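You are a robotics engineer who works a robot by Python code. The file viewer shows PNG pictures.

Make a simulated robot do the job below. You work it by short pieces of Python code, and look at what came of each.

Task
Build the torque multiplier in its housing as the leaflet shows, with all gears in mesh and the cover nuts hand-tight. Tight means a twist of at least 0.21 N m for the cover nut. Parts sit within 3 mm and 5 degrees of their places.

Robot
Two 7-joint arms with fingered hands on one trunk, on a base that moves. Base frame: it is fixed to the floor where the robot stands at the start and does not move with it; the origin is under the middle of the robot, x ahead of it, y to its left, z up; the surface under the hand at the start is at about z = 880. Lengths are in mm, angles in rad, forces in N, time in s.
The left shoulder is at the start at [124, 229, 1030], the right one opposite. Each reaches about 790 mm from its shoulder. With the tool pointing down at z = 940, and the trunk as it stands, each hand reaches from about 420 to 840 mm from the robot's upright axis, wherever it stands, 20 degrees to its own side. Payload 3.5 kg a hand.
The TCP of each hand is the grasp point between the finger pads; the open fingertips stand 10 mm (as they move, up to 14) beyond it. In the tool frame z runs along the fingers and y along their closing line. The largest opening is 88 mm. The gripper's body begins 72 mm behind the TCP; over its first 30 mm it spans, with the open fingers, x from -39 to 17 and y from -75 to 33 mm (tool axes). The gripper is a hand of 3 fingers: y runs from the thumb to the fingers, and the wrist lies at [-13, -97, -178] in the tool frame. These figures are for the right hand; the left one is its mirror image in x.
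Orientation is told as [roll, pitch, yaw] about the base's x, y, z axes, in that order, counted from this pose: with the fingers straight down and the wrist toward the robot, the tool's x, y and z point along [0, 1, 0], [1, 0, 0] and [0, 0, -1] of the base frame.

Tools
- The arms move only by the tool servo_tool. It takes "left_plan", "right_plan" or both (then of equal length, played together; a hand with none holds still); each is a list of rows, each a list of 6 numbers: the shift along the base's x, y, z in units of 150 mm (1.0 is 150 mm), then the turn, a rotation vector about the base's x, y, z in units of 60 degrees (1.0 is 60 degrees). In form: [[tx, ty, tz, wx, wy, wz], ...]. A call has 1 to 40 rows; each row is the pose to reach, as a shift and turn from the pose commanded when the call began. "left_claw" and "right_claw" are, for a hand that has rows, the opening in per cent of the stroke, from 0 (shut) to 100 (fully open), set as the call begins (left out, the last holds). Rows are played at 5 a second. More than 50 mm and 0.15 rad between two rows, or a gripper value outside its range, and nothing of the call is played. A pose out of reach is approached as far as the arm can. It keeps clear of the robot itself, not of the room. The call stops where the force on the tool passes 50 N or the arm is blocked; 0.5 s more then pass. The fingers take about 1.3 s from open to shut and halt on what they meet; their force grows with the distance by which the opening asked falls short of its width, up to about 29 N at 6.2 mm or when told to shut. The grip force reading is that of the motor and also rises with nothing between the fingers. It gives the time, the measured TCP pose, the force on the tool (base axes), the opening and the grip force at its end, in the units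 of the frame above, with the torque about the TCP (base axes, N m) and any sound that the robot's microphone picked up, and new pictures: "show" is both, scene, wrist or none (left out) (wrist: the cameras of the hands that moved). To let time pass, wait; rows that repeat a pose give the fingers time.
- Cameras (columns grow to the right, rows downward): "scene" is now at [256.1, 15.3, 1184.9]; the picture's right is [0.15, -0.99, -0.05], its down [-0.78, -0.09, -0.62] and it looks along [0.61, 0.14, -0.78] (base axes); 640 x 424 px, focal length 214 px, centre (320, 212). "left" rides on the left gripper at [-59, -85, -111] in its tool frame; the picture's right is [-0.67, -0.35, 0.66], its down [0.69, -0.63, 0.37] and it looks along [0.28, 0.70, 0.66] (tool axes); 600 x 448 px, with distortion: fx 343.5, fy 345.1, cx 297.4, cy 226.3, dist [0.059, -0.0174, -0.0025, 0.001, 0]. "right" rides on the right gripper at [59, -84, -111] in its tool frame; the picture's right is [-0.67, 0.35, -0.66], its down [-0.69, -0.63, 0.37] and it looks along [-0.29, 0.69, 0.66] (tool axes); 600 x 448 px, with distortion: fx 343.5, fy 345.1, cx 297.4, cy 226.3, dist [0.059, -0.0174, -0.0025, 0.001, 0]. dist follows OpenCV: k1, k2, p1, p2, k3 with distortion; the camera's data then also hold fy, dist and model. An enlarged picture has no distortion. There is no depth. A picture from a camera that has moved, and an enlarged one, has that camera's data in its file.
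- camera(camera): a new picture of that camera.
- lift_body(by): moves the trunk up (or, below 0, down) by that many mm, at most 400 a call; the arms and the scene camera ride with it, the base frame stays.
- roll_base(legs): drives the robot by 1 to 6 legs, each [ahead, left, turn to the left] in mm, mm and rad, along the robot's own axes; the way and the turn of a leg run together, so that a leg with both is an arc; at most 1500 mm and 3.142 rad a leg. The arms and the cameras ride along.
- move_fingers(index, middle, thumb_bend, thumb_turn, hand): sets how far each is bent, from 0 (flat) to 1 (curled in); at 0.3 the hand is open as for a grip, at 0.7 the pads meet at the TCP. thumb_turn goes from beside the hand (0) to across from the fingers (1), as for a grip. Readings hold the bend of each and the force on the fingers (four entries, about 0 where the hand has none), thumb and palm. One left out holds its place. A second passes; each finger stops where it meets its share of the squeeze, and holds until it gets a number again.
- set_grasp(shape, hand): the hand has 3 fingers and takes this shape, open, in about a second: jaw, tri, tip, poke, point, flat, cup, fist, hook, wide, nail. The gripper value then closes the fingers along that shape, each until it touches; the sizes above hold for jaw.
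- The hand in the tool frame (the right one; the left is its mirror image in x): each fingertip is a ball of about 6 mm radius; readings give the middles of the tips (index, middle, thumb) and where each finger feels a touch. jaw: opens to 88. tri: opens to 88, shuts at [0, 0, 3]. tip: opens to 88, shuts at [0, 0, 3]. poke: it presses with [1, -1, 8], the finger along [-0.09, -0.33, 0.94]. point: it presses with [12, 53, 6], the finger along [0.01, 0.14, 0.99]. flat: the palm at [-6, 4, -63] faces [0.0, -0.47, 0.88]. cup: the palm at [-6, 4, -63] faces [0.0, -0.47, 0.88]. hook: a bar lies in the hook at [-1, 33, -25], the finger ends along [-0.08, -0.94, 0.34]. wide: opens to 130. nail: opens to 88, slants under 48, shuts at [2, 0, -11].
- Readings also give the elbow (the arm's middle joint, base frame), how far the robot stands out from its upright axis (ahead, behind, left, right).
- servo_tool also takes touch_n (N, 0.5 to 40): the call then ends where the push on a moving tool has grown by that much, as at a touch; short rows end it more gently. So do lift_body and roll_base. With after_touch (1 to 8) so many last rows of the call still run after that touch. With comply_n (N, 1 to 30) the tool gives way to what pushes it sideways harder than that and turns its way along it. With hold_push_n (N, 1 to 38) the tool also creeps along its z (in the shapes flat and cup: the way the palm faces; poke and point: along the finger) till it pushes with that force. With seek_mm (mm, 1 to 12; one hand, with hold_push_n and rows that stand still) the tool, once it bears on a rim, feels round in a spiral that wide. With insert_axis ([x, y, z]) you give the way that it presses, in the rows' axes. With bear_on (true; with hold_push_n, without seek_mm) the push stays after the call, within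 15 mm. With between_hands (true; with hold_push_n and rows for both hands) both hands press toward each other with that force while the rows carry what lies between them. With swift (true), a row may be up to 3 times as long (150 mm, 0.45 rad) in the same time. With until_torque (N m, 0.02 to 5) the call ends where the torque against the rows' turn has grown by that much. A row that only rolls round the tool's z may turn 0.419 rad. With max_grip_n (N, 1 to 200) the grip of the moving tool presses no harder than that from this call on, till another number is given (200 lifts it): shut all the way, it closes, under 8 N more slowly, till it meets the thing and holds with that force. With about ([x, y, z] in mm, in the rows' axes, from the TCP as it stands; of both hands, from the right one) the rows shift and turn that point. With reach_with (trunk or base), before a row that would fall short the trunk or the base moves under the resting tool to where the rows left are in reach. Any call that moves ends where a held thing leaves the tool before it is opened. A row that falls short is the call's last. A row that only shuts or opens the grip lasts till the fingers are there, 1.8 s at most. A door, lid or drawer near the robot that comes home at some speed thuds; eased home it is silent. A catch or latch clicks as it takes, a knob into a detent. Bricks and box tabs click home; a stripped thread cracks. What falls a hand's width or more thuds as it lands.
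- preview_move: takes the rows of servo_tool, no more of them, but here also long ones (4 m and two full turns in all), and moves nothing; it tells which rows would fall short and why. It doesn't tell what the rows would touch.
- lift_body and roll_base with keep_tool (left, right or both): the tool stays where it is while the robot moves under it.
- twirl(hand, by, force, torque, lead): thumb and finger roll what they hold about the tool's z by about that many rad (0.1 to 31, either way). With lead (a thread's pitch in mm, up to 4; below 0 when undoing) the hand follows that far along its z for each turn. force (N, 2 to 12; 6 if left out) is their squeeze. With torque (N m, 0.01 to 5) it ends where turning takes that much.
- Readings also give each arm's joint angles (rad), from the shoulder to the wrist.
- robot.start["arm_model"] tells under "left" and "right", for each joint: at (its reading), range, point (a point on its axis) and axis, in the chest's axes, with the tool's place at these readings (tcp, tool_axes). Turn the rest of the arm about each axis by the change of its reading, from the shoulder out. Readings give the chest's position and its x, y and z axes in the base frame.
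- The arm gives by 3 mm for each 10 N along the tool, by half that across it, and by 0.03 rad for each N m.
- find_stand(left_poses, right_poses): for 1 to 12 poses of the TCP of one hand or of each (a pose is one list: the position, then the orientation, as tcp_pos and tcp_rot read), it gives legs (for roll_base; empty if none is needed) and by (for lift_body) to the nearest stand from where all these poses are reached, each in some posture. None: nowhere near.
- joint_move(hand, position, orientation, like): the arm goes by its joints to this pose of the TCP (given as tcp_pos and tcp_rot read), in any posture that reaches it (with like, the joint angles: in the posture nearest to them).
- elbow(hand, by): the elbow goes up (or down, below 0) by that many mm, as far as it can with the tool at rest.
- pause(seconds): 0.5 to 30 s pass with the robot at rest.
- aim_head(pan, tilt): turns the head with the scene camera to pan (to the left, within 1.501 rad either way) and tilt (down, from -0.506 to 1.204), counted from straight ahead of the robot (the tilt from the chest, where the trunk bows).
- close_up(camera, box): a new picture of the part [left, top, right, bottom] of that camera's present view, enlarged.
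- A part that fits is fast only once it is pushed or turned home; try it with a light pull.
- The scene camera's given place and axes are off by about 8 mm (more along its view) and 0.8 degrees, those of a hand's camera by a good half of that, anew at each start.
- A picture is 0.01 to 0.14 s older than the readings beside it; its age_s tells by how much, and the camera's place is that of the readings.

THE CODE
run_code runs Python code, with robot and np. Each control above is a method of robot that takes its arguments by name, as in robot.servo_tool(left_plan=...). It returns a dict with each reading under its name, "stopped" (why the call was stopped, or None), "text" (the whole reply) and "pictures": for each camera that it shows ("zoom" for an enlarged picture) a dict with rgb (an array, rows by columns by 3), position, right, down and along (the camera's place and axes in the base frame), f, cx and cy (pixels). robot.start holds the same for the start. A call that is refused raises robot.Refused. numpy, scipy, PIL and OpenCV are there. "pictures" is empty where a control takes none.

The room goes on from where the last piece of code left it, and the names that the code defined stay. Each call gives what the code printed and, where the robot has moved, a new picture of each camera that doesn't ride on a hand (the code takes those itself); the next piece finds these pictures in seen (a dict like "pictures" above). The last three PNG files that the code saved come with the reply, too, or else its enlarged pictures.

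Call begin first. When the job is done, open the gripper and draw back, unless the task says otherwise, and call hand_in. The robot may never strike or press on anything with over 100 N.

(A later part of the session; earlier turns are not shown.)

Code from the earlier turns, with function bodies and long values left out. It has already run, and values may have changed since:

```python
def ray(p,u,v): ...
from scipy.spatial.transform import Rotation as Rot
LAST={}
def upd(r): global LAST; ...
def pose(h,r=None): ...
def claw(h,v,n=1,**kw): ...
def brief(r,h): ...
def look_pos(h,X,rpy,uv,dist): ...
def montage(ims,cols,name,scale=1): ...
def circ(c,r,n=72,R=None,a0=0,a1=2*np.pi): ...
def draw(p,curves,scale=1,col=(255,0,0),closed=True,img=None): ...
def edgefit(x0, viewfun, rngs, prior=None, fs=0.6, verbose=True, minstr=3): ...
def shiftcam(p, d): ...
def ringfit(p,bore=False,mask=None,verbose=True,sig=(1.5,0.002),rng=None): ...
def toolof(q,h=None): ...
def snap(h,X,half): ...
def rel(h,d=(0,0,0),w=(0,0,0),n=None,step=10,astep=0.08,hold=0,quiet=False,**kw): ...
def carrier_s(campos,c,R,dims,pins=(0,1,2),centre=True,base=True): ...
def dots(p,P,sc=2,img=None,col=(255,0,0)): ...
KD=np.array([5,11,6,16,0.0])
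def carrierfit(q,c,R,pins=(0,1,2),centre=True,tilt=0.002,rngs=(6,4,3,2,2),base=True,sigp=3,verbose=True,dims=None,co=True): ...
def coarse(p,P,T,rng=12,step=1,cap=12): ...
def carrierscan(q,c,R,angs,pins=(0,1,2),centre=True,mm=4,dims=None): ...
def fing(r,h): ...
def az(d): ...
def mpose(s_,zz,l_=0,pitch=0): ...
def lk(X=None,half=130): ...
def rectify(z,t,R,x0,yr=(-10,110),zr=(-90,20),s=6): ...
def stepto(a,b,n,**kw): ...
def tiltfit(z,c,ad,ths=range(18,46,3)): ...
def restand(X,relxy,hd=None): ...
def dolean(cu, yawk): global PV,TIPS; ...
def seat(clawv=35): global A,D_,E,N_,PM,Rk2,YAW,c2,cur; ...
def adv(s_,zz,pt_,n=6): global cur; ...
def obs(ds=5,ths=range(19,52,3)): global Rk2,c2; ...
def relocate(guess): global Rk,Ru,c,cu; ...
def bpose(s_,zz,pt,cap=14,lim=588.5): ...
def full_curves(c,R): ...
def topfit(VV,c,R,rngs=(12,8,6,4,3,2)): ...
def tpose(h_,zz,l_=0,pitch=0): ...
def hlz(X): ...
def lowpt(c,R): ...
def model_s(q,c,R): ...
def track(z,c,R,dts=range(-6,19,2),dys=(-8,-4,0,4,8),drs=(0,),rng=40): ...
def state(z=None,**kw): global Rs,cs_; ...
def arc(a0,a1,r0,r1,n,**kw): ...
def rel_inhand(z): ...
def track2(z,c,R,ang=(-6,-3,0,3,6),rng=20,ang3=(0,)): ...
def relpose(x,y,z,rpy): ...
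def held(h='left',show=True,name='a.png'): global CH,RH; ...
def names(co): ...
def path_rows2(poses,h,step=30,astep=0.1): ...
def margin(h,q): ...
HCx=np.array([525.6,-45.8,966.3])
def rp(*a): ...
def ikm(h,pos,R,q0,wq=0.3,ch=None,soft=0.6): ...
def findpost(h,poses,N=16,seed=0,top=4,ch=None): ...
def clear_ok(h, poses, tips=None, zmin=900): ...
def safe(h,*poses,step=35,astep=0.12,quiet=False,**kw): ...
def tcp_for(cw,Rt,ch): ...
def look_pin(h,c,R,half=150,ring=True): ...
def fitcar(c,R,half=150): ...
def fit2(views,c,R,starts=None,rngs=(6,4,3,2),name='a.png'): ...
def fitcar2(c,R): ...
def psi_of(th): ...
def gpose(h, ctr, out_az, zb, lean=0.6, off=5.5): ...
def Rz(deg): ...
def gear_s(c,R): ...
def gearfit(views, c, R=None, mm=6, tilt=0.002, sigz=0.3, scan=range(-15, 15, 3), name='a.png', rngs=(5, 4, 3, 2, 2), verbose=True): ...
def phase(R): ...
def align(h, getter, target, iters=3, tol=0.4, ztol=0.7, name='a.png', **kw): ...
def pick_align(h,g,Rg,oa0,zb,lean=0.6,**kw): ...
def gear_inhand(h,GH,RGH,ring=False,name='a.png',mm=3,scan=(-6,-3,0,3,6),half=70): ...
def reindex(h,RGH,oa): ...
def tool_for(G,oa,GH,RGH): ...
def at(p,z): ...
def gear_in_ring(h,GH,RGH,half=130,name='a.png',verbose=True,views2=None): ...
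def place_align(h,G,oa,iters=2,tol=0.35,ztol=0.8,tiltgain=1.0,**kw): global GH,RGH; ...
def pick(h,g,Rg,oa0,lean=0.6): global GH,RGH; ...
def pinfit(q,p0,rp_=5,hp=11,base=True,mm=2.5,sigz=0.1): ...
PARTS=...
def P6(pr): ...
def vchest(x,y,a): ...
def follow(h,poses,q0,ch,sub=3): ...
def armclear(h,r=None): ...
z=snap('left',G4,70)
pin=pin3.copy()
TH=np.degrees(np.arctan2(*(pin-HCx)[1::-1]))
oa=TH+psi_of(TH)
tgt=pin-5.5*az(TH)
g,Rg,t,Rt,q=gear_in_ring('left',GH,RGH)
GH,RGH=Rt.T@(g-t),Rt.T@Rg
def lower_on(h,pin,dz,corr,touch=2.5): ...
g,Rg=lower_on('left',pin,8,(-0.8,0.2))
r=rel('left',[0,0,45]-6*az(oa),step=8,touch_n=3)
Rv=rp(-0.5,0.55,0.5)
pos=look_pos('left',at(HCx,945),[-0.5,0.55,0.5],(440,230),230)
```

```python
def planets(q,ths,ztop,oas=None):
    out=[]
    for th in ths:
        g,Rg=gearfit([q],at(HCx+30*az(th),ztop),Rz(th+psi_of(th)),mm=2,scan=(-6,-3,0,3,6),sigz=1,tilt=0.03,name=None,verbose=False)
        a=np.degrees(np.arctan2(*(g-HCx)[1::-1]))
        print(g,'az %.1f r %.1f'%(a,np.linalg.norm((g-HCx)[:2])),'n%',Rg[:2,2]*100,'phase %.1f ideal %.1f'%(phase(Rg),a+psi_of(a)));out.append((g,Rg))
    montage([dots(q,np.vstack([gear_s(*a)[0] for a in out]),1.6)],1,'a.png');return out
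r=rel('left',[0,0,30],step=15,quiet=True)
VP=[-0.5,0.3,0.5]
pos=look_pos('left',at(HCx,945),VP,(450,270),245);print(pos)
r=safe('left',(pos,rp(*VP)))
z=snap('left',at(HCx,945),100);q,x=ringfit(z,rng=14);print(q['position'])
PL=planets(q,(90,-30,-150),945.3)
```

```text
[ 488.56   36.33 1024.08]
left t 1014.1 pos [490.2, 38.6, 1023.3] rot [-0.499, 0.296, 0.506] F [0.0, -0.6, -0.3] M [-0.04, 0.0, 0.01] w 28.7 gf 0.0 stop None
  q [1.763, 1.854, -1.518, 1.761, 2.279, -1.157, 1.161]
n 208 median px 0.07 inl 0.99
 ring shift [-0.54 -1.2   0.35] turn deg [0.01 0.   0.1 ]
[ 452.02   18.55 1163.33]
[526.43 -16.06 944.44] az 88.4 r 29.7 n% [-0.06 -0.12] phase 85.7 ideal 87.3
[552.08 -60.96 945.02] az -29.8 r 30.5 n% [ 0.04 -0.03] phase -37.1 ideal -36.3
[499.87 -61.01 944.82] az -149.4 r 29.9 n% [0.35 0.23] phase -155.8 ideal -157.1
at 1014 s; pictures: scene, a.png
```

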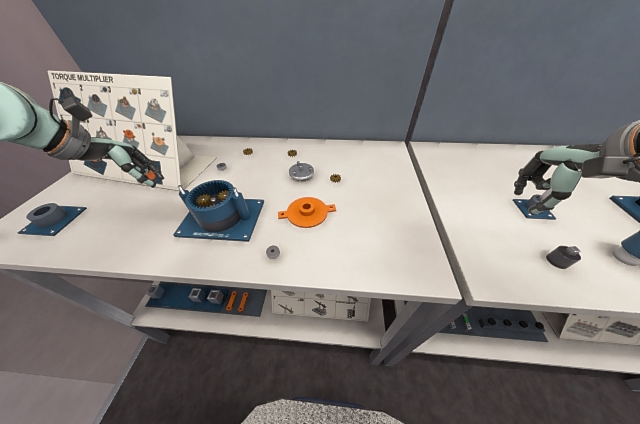

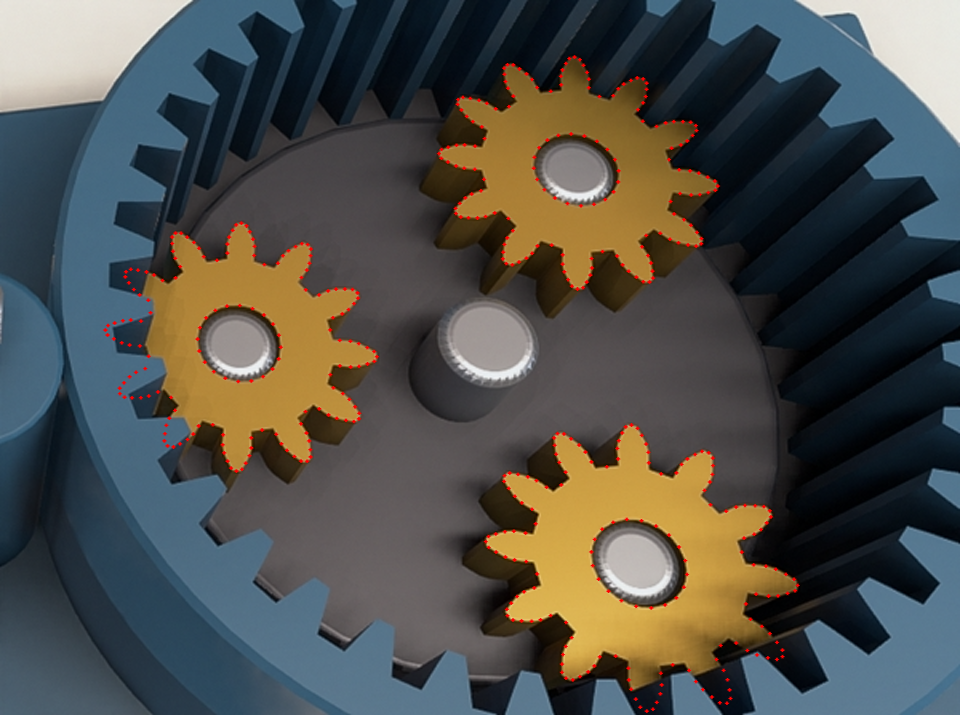

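```python
LC=PARTS['lc'].copy()
r=claw('left',32,n=1)
r=safe('left',(np.array([520,0,1060.]),rp(-0.2,0.1,0.3)),(np.array([700,-170,1040.]),rp(0,0,0)),(LC+[-25,0,55],rp(0,0,0)));armclear('left')
r=safe('right',(np.array([620,-520,1040.]),rp(0,-0.3,0.6)),(np.array([660,-420,935.]),rp(0,-0.6,0.75)),step=25);armclear('right')
zl=snap('left',LC,130);zr=snap('right',LC+[0,0,-8],50)
montage([zl['rgb'],zr['rgb'],zr['full']['rgb']],2,'a.png',scale=1.4)
```

```text
left t 1018.1 pos [725.1, -200.6, 953.3] rot [0.001, 0.006, -0.001] F [-0.8, -0.6, 0.3] M [0.01, 0.0, -0.01] w 25.5 gf 0.1 stop None
  q [1.826, 0.782, -1.503, 1.124, 1.7, -1.133, 1.026]
 elbow [ 371.  -56. 1153.] wrist [ 626. -188. 1135.] [ 659. -188. 1091.] [('stud1', 208), ('stud2', 157), ('ring', 187)]
right t 1021.4 pos [659.2, -419.5, 933.4] rot [0.001, -0.601, 0.747] F [0.4, -0.8, -0.1] M [0.0, 0.0, 0.02] w 33.6 gf 0.0 stop None
  q [1.028, 0.899, -0.768, 1.868, 0.747, -0.747, 0.881]
 elbow [ 392. -799.  985.] wrist [ 533. -553. 1029.] [ 571. -517. 1011.] [('stud1', 539), ('stud2', 408), ('ring', 475)]
at 1021 s; pictures: scene, a.png
```

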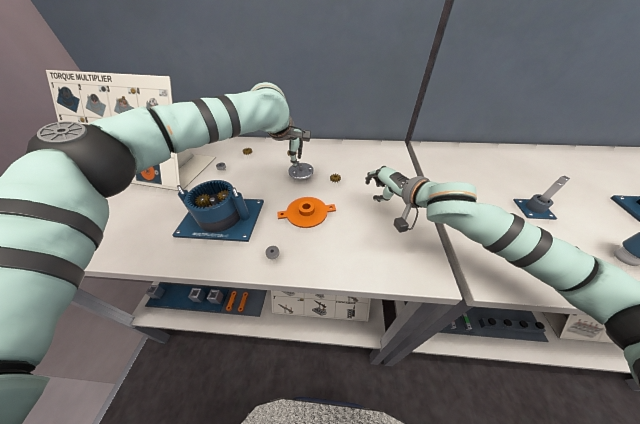

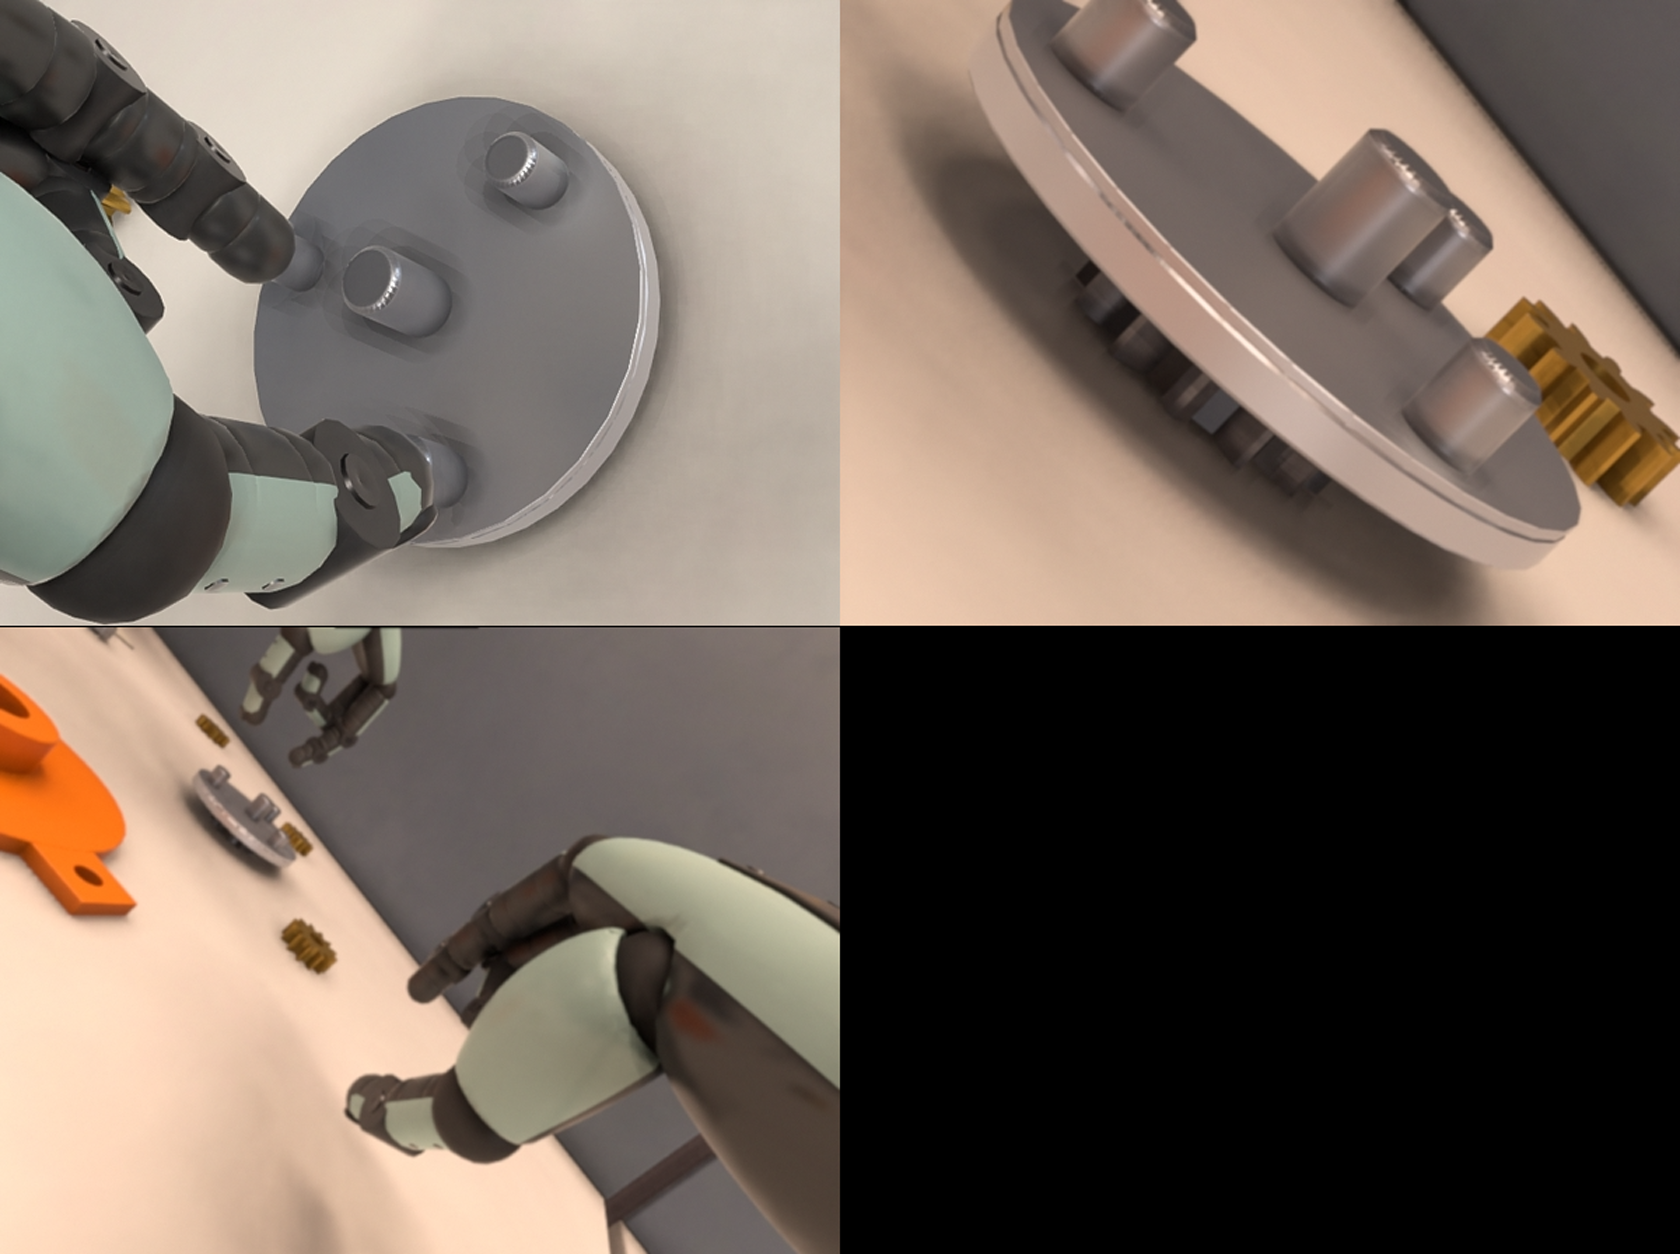

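```python
c_,R_=carrierscan(zl,LC,np.eye(3),range(0,120,4),mm=8)
c2,R2=topfit([zl],c_,R_);print(c2,R2[:,2],phase(R2))
c2b,R2b,_=carrierfit(zl,c2,Rz(phase(R2)),co=False);print(c2b,phase(R2b))
# right view: shift camera so the carrier matches
P,T=carrier_s(zr['position'],c2,Rz(phase(R2)),KD)
d,sc=coarse(zr,P,T,rng=40,step=2)
x,s=edgefit(np.r_[-d,0,0,0],lambda x:[(shiftcam(zr,x),*carrier_s(zr['position'],c2,Rz(phase(R2)),KD),0)],(6,4,3,2),lambda x:np.r_[x[:3]/2,x[3:]/0.002],minstr=1.2);print(x)
qr=shiftcam(zr,x)
zr2=snap('right',c2+[0,0,-14]-x[:3],30);qr2=shiftcam(zr2,x)
im=np.clip((qr2['rgb']/255.)**0.6*330,0,255).astype(np.uint8)
qr3=dict(qr2,rgb=im)
montage([dots(qr,P,1.4),draw(qr3,[circ(at(c2,880),17.25),circ(at(c2,c2[2]-6),40),circ(at(c2,c2[2]-7),40)],1.4)],2,'b.png')
```

```text
n 123 median px 0.33 inl 0.84
[ 752.48 -197.55  899.83] [-0.01 -0.    1.  ] 34.12401170037156
n 85 median px 0.18 inl 0.89
[ 752.76 -197.42  899.47] 34.17002226060345
n 84 median px 0.22 inl 0.80
[ 1.91  2.93  0.23  0.    0.   -0.  ]
at 1021 s; pictures: a.png, b.png
```

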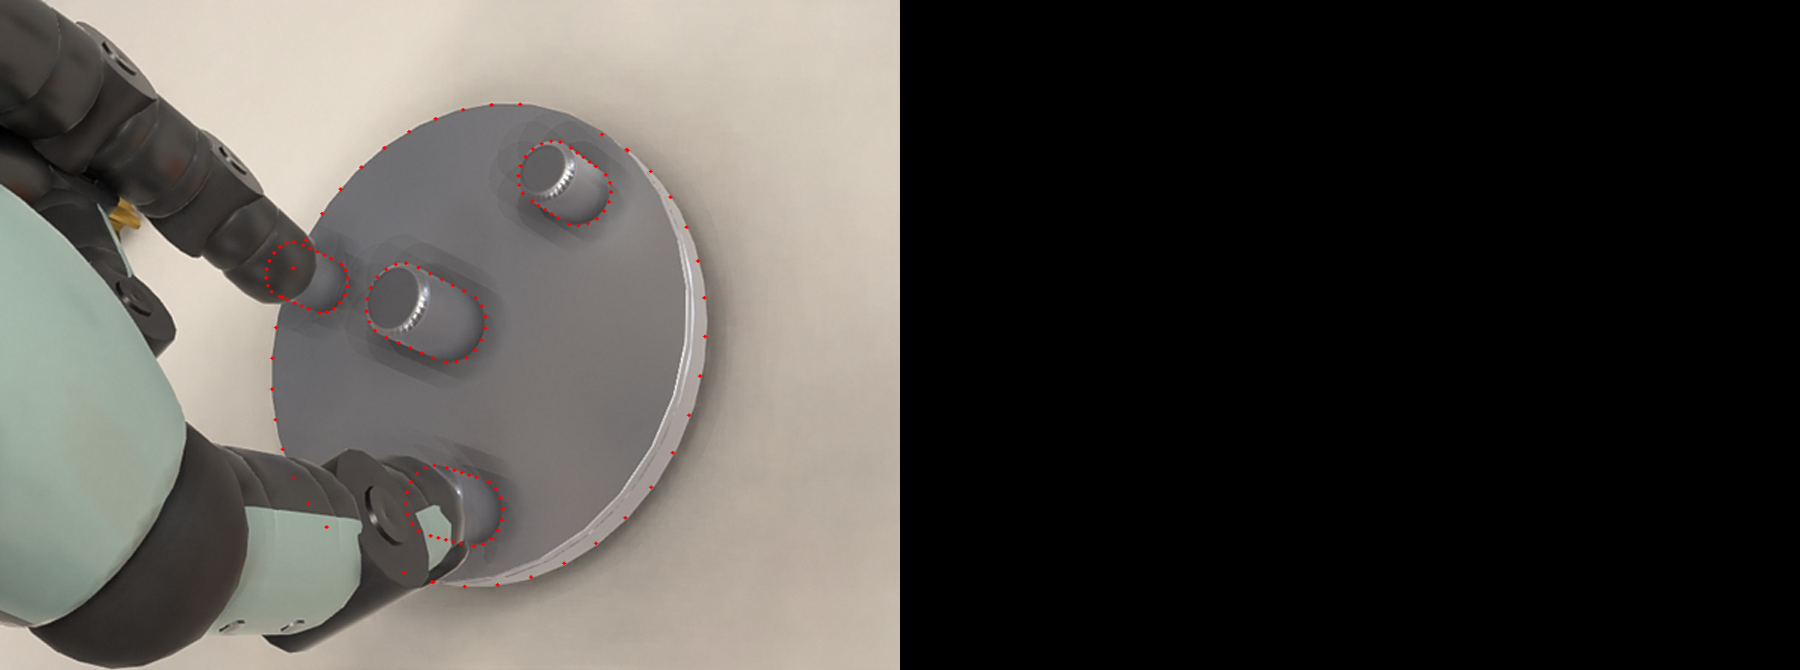

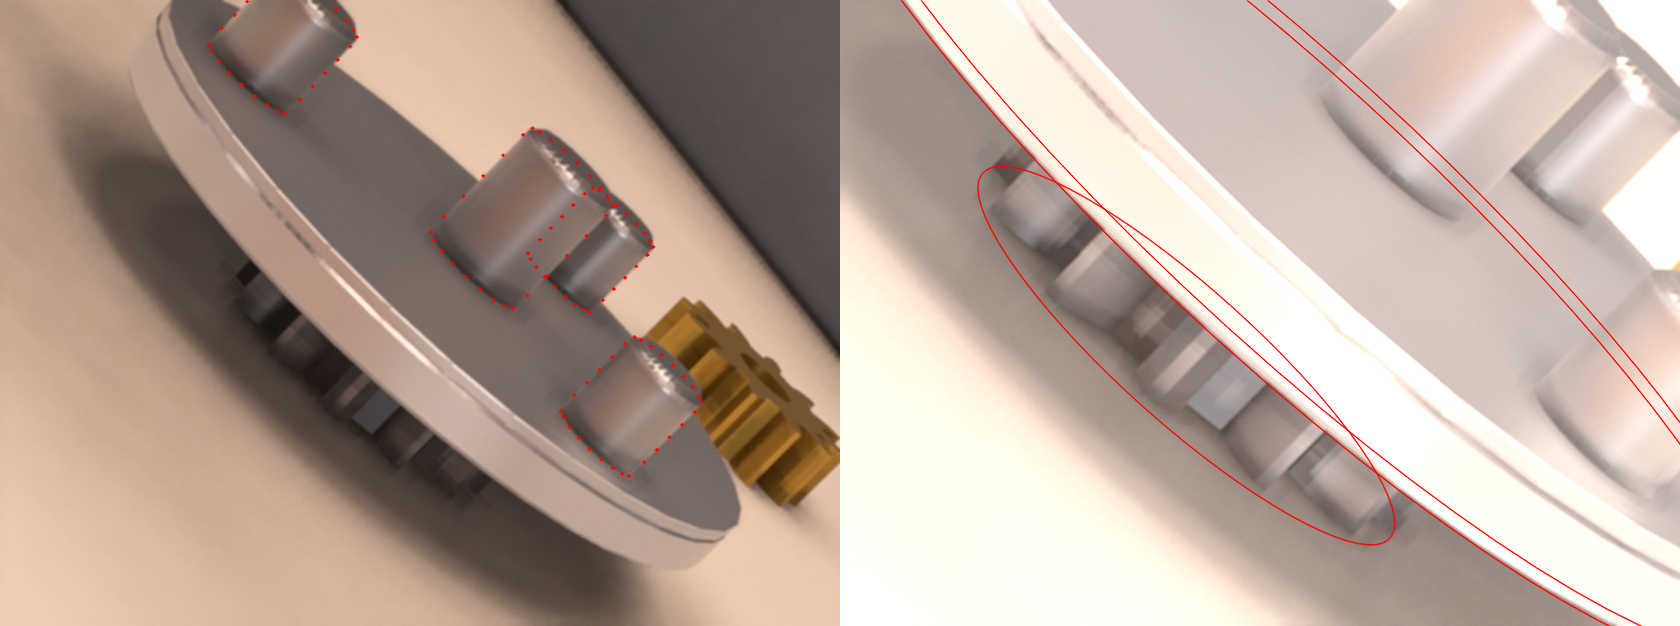

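```python
def oncyl(q,u,v,c,r):
    o,d=ray(q,u,v);e=(o-c)[:2];a=d[:2]@d[:2];b=2*e@d[:2];cc_=e@e-r*r
    s=(-b-np.sqrt(max(b*b-4*a*cc_,0)))/(2*a);X=o+s*d
    return round(np.degrees(np.arctan2(*(X-c)[1::-1])),1),round(X[2],1)
for u,v in [(1003,203),(1068,268),(1085,248),(1162,370),(1185,347),(1280,462),(1302,438),(1365,517)]:
    a,zz=oncyl(qr2,(u-840)/1.4,v/1.4,c2,17.2);print(a,zz,(a-34.15+15)%30-15)
LC=c2.copy();RL=Rz(34.15)
```

```text
171.1 881.6 -13.050000000000011
-162.0 882.9 13.849999999999994
-162.4 884.6 13.449999999999989
-132.8 882.7 13.049999999999983
-132.7 884.9 13.150000000000006
-101.3 882.8 14.550000000000011
-101.6 885.0 14.25
-71.0 882.2 14.849999999999994
at 1021 s; pictures: none, as the robot has not moved
```

```python
r=safe('right',(np.array([620,-470,1040.]),rp(0,-0.2,0.75)),(np.array([560,-330,1080.]),rp(0,0,1.0)),step=30)
def car_align(h,c,R,ztool,yaw,**kw):
    S={'c':c,'R':R}
    def getter():
        z=snap(h,S['c'],130)
        d,_=coarse(z,*model_s(z,S['c'],S['R']),rng=16,step=2)
        S['c'],S['R']=fit2([z],S['c']+d,Rz(phase(S['R'])),rngs=(6,4,3,2))
        t,Rt=toolof(z['full']);return (S['c'],S['R']),t,Rt
    def target(f):
        R=rp(0,0,np.radians(yaw));return f[0]-R@np.array([0,0,ztool]),R
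    return align(h,getter,target,**kw)
r=safe('left',(LC+[0,0,35],rp(0,0,np.radians(4))),step=10)
LC,RL=car_align('left',LC,RL,26,4,iters=1)
LC,RL=car_align('left',LC,RL,11.3,4,iters=4,tol=0.4,touch_n=2.5);print(LC,phase(RL),RL[:,2]);fing(LAST,'left')
```

```text
right t 1024.2 pos [558.9, -329.0, 1083.1] rot [-0.002, 0.001, 0.999] F [1.4, 0.1, 1.3] M [0.0, 0.0, -0.04] w 33.6 gf 0.0 stop None
  q [1.841, 0.759, -1.014, 1.627, 1.943, -1.527, 0.892]
left t 1025.5 pos [753.2, -197.5, 934.2] rot [-0.003, 0.002, 0.071] F [0.0, -0.1, 0.3] M [0.0, 0.03, 0.04] w 25.5 gf 0.1 stop None
  q [1.791, 0.653, -1.499, 0.897, 1.686, -1.105, 0.986]
 err [-1.1   0.12 -9.28] [ 0.06 -0.02  0.04]
 err [-0.46 -1.04 -0.66] [0.06 0.08 0.08]
 err [ -0.45  -1.   -15.3 ] [0.06 0.08 0.08]
 err [-0.68  1.29 -0.3 ] [0.07 0.08 0.09]
 err [ 0.56 -0.23  0.29] [ 0.03 -0.03  0.  ]
 err [-0.46 -0.49 -0.04] [0.08 0.   0.05]
 err [-0.39 -0.47  0.51] [-0.46 -0.03 -0.52]
[ 751.25 -197.91  899.28] 34.25574589224654 [-0.01 -0.    1.  ]
  tips [[0.0, 20.4, 3.7], [6.6, -2.3, -40.1], [0.1, -21.0, 3.0]] ff [0.0, 0.0, 0.0, 0.1, 0.0, 0.0] touch None
at 1030 s; pictures: scene, a.png
```

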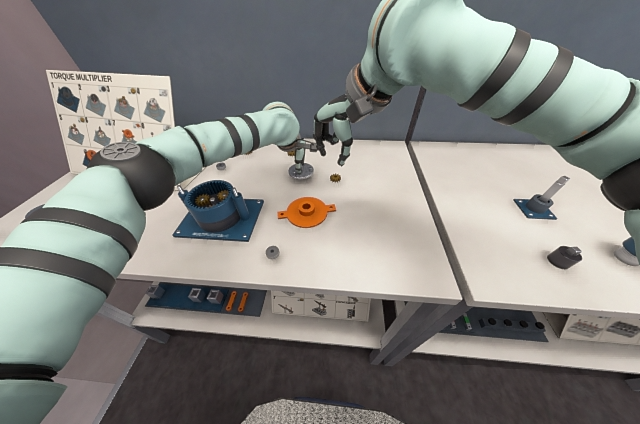

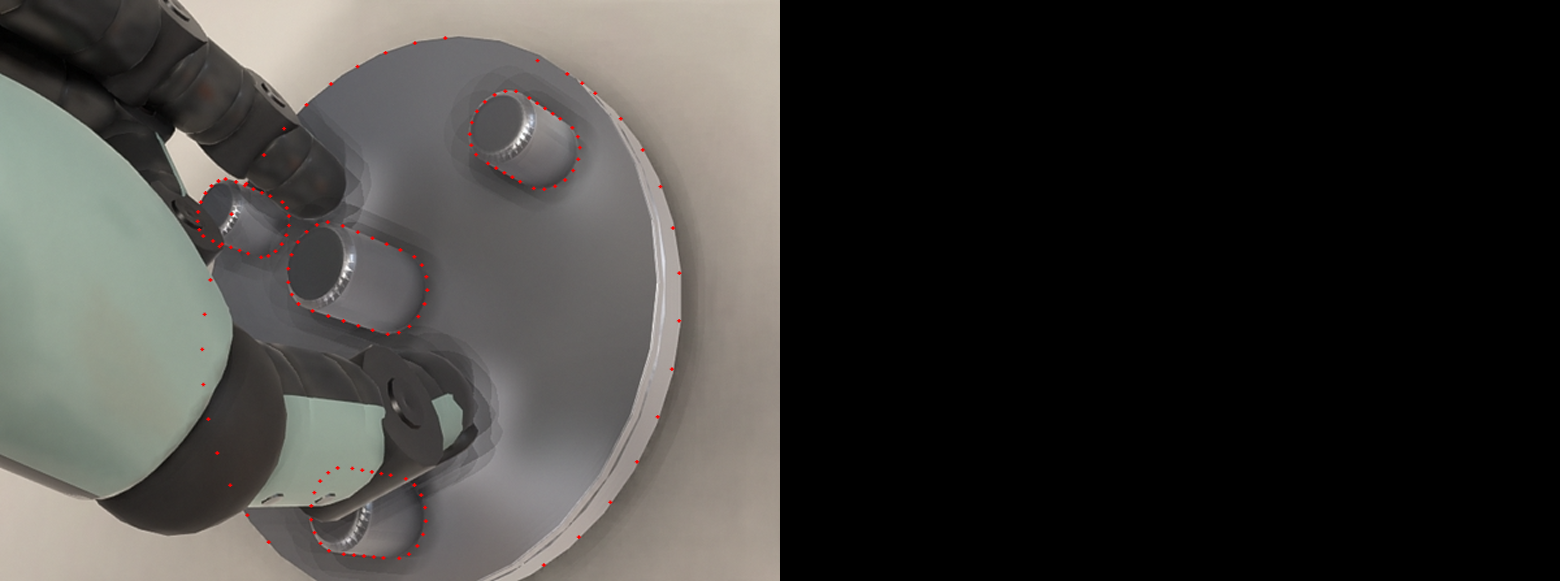

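```python
r=claw('left',0,n=6,max_grip_n=11);brief(r,'left');fing(r,'left')
r=rel('left',[0,0,6],n=3,hold=3);print(r['left_mean force']);fing(r,'left')
def car_inhand(h,c,R,ring=False,views=None):
    z=snap(h,c,150)
    q=ringfit(z,rng=14,verbose=False)[0] if ring else z
    starts=[]
    for a,b,gm in ((0,0,0),(2,0,0),(-2,0,0),(0,2,0),(0,-2,0),(0,0,4),(0,0,-4)):
        R1=Rot.from_rotvec(np.radians([a,b,0])).as_matrix()@Rz(phase(R)+gm)
        d,_=coarse(q,*model_s(q,c,R1),rng=14,step=2);starts.append((c+d,R1))
    c1,R1=fit2([q]+(views or []),c,R,starts,rngs=(8,6,4,3,2))
    t,Rt=toolof(q if ring else z['full'])
    print('t',LAST['clock'],'c',c1,'rel HC',c1-HCx,'n%',R1[:2,2].round(3)*100,'phase %.1f'%phase(R1),'in tool',Rt.T@(c1-t))
    return c1,R1,Rt.T@(c1-t),Rt.T@R1
c2,R2,CH,RH=car_inhand('left',LC+[0,0,5],RL)
```

```text
left t 1032.4 pos [752.4, -198.1, 909.8] rot [0.007, 0.0, 0.076] F [0.1, -0.4, 0.9] M [-0.01, -0.04, -0.04] w 3.6 gf 11.1 stop None
  tips [[-1.8, 6.7, 3.3], [6.4, -2.6, -47.5], [-0.4, -10.9, 2.9]] ff [10.7, 0.0, 0.0, 0.0, 10.8, 0.1] touch [[-0.8, 3.2, 4.4], None, [0.0, -7.6, 3.5]]
left t 1033.7 pos [752.2, -197.6, 915.7] rot [0.007, 0.002, 0.076] F [-0.6, -0.6, -2.7] M [0.04, -0.04, 0.01] w 4.6 gf 11.0 stop None
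[-0.15, 0.3, -2.05]
  tips [[-0.7, 7.4, 3.7], [6.9, -1.7, -49.1], [-1.7, -10.9, 2.0]] ff [10.9, 0.0, 0.0, 0.0, 10.8, 0.1] touch [[0.1, 4.8, 4.5], None, [-2.0, -6.6, 2.4]]
t 1033.7 c [ 750.39 -200.16  905.11] rel HC [ 224.79 -154.36  -61.19] n% [6.8 1. ] phase 40.2 in tool [-1.47 -1.66 10.99]
at 1034 s; pictures: scene, a.png
```

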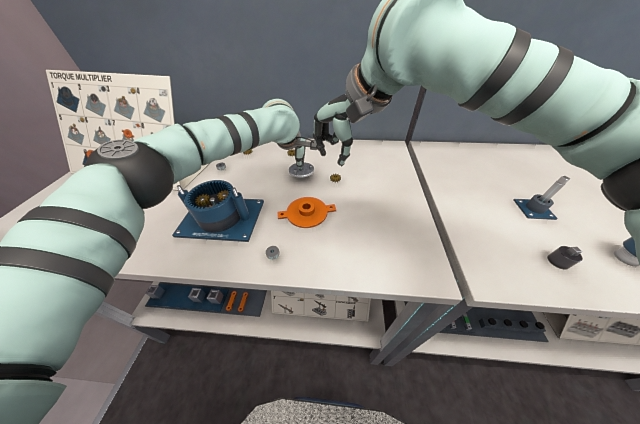

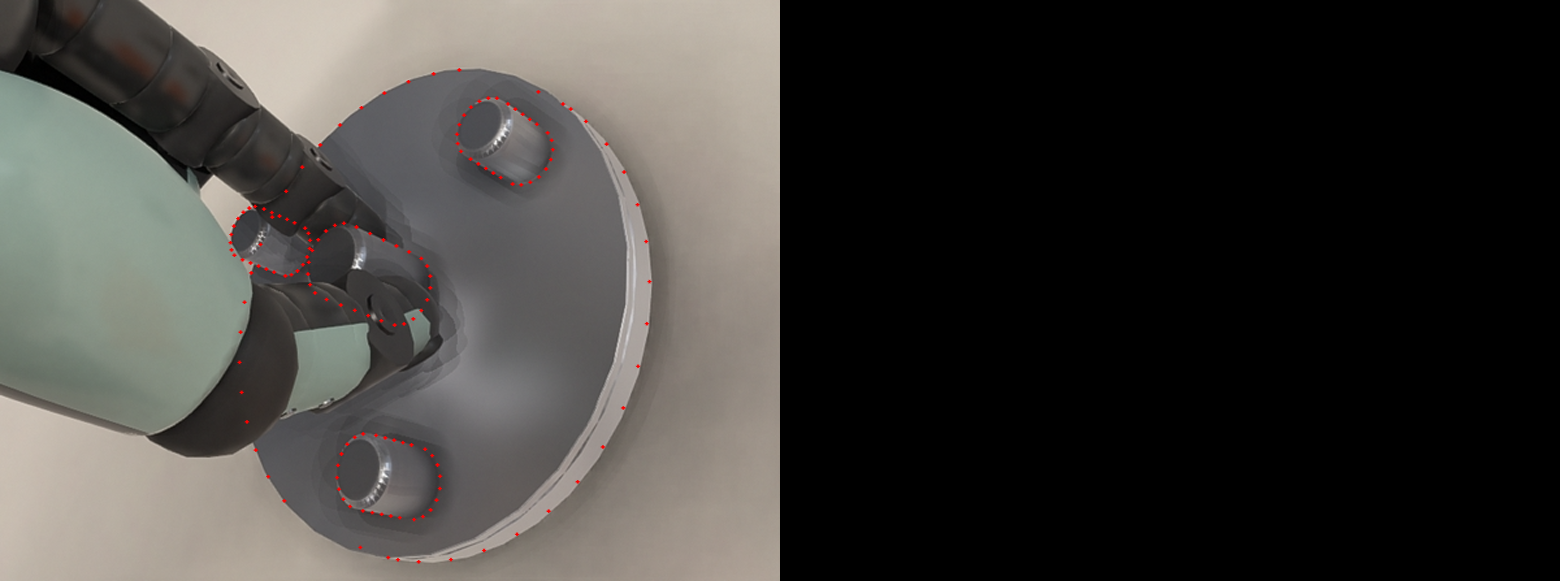

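```python
r=claw('left',0,n=5,max_grip_n=8);brief(r,'left');fing(r,'left')
c2,R2,CH,RH=car_inhand('left',c2,R2)
r=upd(robot.pause(seconds=4));brief(r,'left');fing(r,'left');print(r['left_mean force'])
c2,R2,CH,RH=car_inhand('left',c2,R2)
```

```text
left t 1034.8 pos [752.2, -197.5, 915.6] rot [0.007, 0.002, 0.078] F [-1.1, -0.8, -2.3] M [0.0, -0.02, 0.0] w 6.2 gf 7.8 stop None
  tips [[-2.0, 7.9, 3.9], [6.9, -1.7, -49.1], [-1.7, -10.9, 2.0]] ff [8.4, 0.0, 0.0, 0.1, 8.3, 0.0] touch [[-1.8, 4.3, 4.0], None, [-2.3, -7.1, 2.7]]
t 1034.8 c [ 750.43 -200.25  905.11] rel HC [ 224.83 -154.45  -61.19] n% [3.1 1.9] phase 36.6 in tool [-1.69 -1.63 10.9 ]
left t 1038.8 pos [752.2, -197.6, 915.6] rot [0.007, 0.002, 0.078] F [0.8, 0.2, -1.8] M [0.01, 0.02, 0.01] w 6.2 gf 7.7 stop None
  tips [[-2.0, 7.9, 3.9], [6.9, -1.7, -49.1], [-1.7, -10.9, 2.0]] ff [8.4, 0.0, 0.1, 0.0, 8.3, 0.0] touch [[-1.3, 5.2, 3.8], None, [-1.7, -6.8, 2.9]]
[-0.04, 0.01, -1.98]
t 1038.8 c [ 750.41 -200.26  905.09] rel HC [ 224.81 -154.46  -61.21] n% [3.2 1.7] phase 36.6 in tool [-1.69 -1.65 10.91]
at 1039 s; pictures: scene, a.png
```

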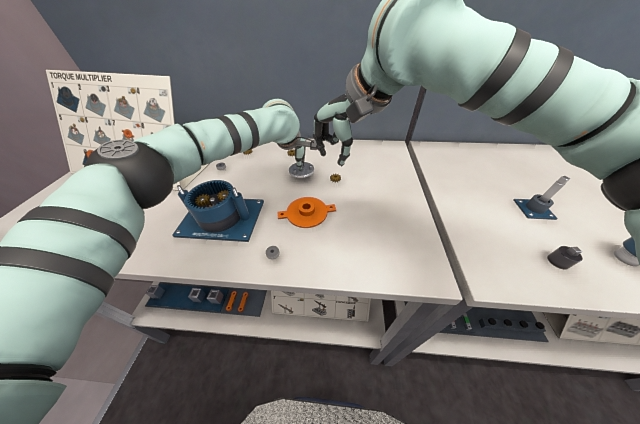

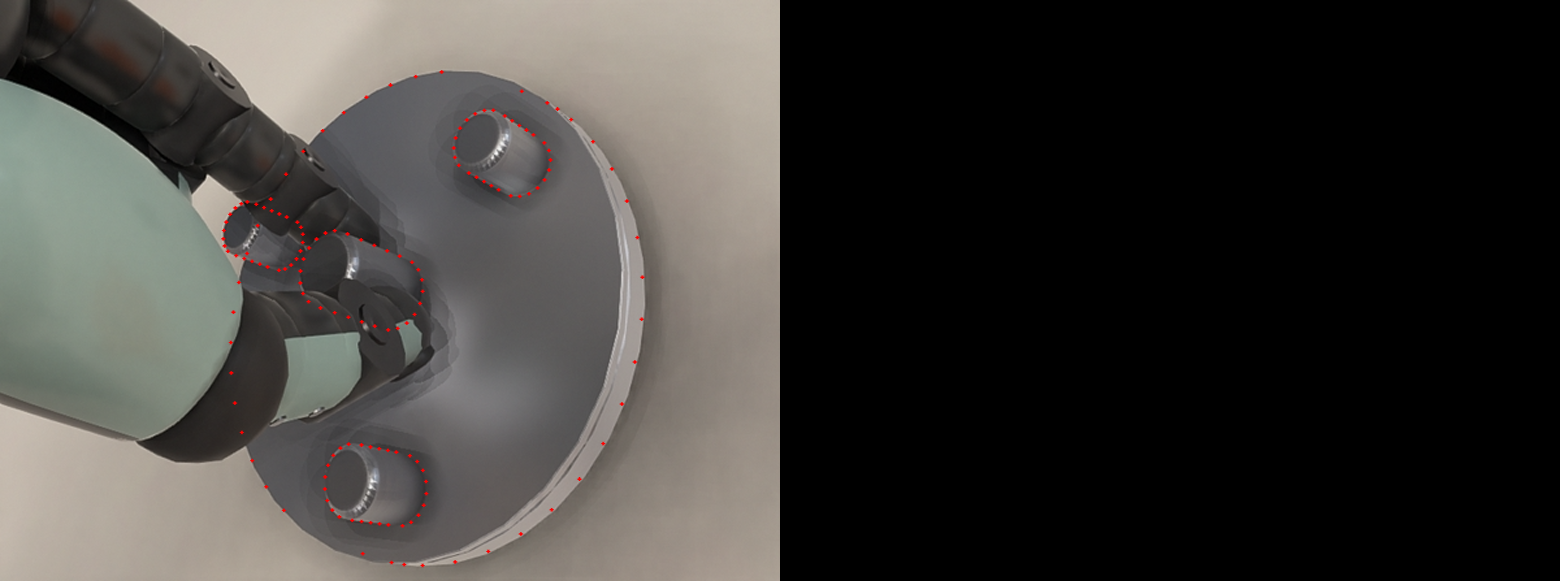

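```python
def tool_for2(cw,Rw,CH,RH):
    Rt=Rw@RH.T;return np.array(cw,float)-Rt@CH,Rt
HC0=np.array([525.9,-45.7,0.])
PH2=35.5
t,Rt=pose('left')
r=rel('left',[0,0,25],step=8,quiet=True)
pos,Rf=tool_for2(at(HC0,1012),Rz(PH2),CH,RH)
r=safe('left',(np.array([700,-120,985.]),Rt),(np.array([640,-55,1022.]),Rf),(pos,Rf),step=22);fing(r,'left')
c2,R2,CH,RH=car_inhand('left',at(HC0,1012),Rz(PH2),ring=True)
```

```text
left t 1043.8 pos [526.9, -43.9, 1020.8] rot [0.021, -0.031, 0.053] F [0.0, -0.2, -2.2] M [0.01, 0.0, 0.01] w 6.3 gf 7.7 stop None
  q [1.794, 1.649, -1.431, 2.016, 1.712, -1.208, 1.141]
  tips [[-2.0, 7.9, 3.9], [6.9, -1.7, -49.1], [-1.7, -10.9, 2.0]] ff [8.5, 0.0, 0.1, 0.0, 8.5, 0.1] touch [[-2.1, 3.8, 4.5], None, [-1.0, -7.1, 3.4]]
t 1043.8 c [ 524.63  -45.75 1009.94] rel HC [-0.97  0.05 43.64] n% [0.8 0.6] phase 35.0 in tool [-1.73 -1.87 11.23]
at 1044 s; pictures: scene, a.png
```

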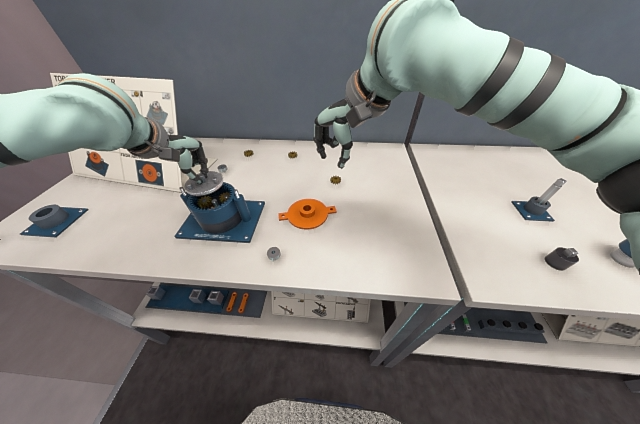

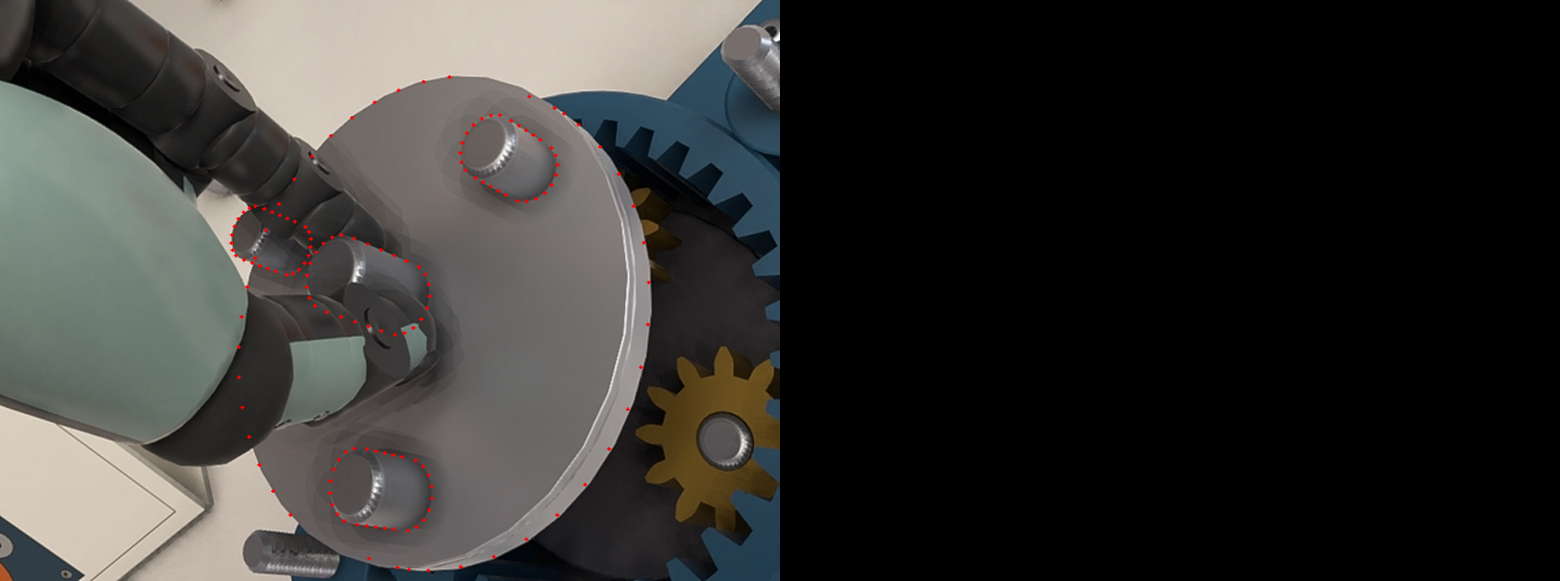

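```python
def car_place(h,cw,ph,c,R,iters=2,tol=0.45,ztol=1.0,two=True,**kw):
    global CH,RH
    for it in range(iters+1):
        views=[ringfit(snap('right',c,55),rng=25,verbose=False)[0]] if two else None
        c,R,CH,RH=car_inhand(h,c,R,ring=True,views=views)
        bot=c-18.5*R[:,2]
        d=np.array(cw)-c;d[:2]=(np.array(cw)-bot)[:2];w=Rot.from_matrix(Rz(ph)@R.T).as_rotvec()
        print('   err',d,np.degrees(w))
        if (np.linalg.norm(d[:2])<tol and abs(d[2])<ztol and abs(w[2])<0.02 and np.linalg.norm(w[:2])<0.02) or it==iters: break
        t,Rt=pose(h)
        r=rel(h,d,w,n=max(2,int(np.ceil(np.linalg.norm(d)/4.5))),hold=1,quiet=True,about=[float(a) for a in Rt@CH+[0,0,-18.5]],**kw)
        c=c+np.array(r[h+'_tcp_pos'])-t;R=Rz(ph)
        if r['stopped']: brief(r,h);break
    return c,R
c2,R2=car_place('left',at(HC0,980),PH2,c2,R2,iters=1,two=False,touch_n=2.5)
c2,R2=car_place('left',at(HC0,971),PH2,c2,R2,iters=3,touch_n=2.5);fing(LAST,'left')
```

```text
t 1043.8 c [ 524.58  -45.79 1010.03] rel HC [-1.02  0.01 43.73] n% [0.7 0.7] phase 35.0 in tool [-1.74 -1.89 11.22]
   err [  1.45   0.21 -30.03] [ 0.38 -0.42  0.51]
t 1046.3 c [526.65 -47.24 979.87] rel HC [ 1.05 -1.44 13.57] n% [0.1 0.6] phase 35.5 in tool [-1.75 -1.87 11.22]
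   err [-0.72  1.66  0.13] [ 0.37 -0.09 -0.01]
t 1046.3 c [526.63 -47.25 979.9 ] rel HC [ 1.03 -1.45 13.6 ] n% [0.1 0.8] phase 35.5 in tool [-1.75 -1.89 11.2 ]
   err [-0.71  1.71 -8.9 ] [ 0.48 -0.07  0.02]
t 1047.4 c [525.92 -44.99 970.3 ] rel HC [0.32 0.81 4.  ] n% [-3.   0.6] phase 37.6 in tool [-2.17 -2.02 11.41]
   err [-0.57 -0.6   0.7 ] [ 0.38  1.69 -2.12]
t 1048.2 c [526.05 -46.95 970.95] rel HC [ 0.45 -1.15  4.65] n% [-0.5  0.2] phase 35.8 in tool [-2.22 -2.05 11.42]
   err [-0.24  1.29  0.05] [ 0.1   0.27 -0.25]
t 1049.0 c [526.14 -44.43 971.39] rel HC [0.54 1.37 5.09] n% [ 1.8 -2.2] phase 39.8 in tool [-1.18 -1.61 11.43]
   err [ 0.09 -1.68 -0.39] [-1.33 -0.98 -4.28]
  tips [[-0.9, 8.2, 4.0], [6.9, -1.7, -49.1], [-2.0, -10.7, 3.0]] ff [7.4, 0.1, 0.0, 0.0, 7.3, 0.0] touch [[-0.7, 4.8, 4.5], None, [-1.9, -6.6, 3.1]]
at 1049 s; pictures: scene, a.png
```

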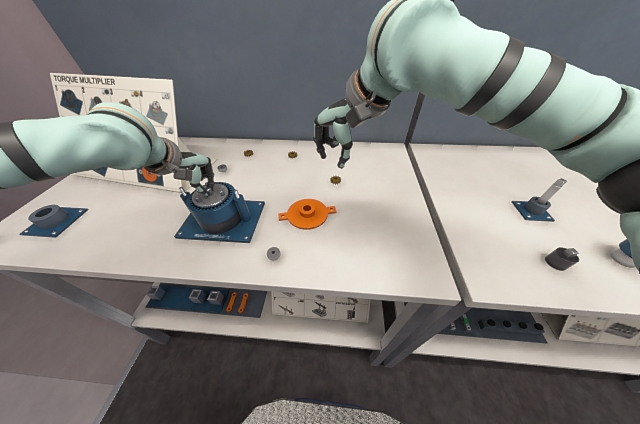

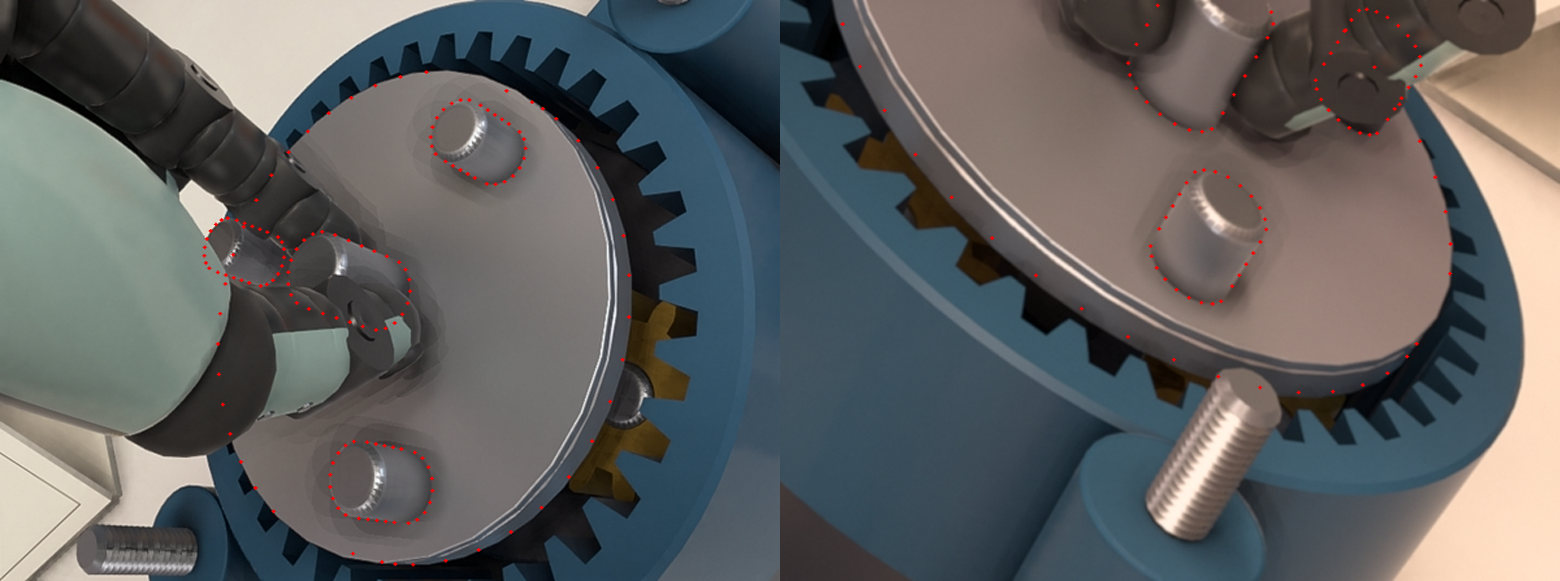

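```python
t,Rt=pose('left')
r=rel('left',[0,-0.6,-1.0],np.radians([-0.8,-0.8,-4.2]),n=3,hold=1,about=[float(a) for a in Rt@CH+[0,0,-18.5]],touch_n=2.5)
c2,R2=car_place('left',at(HC0,970),PH2,c2+[0,-1.5,-1],Rz(PH2),iters=0)
bot=c2-18.5*R2[:,2]
if np.linalg.norm((bot-HC0)[:2])<0.9:
    t,Rt=pose('left')
    r=rel('left',[0,0,-5],n=5,touch_n=2.5);fing(r,'left')
    c2,R2=car_place('left',at(HC0,965),PH2,c2+pose('left')[0]-t,R2,iters=0)
```

```text
left t 1050.1 pos [527.9, -43.3, 981.6] rot [0.033, -0.018, -0.052] F [0.4, -0.2, -1.4] M [0.0, 0.05, 0.02] w 6.0 gf 7.7 stop None
t 1050.1 c [526.05 -42.75 970.76] rel HC [0.45 3.05 4.46] n% [ 2.7 -1.7] phase 31.3 in tool [-0.42 -1.62 11.46]
   err [ 0.35 -3.26 -0.76] [-0.91 -1.58  4.19]
at 1050 s; pictures: scene, a.png
```

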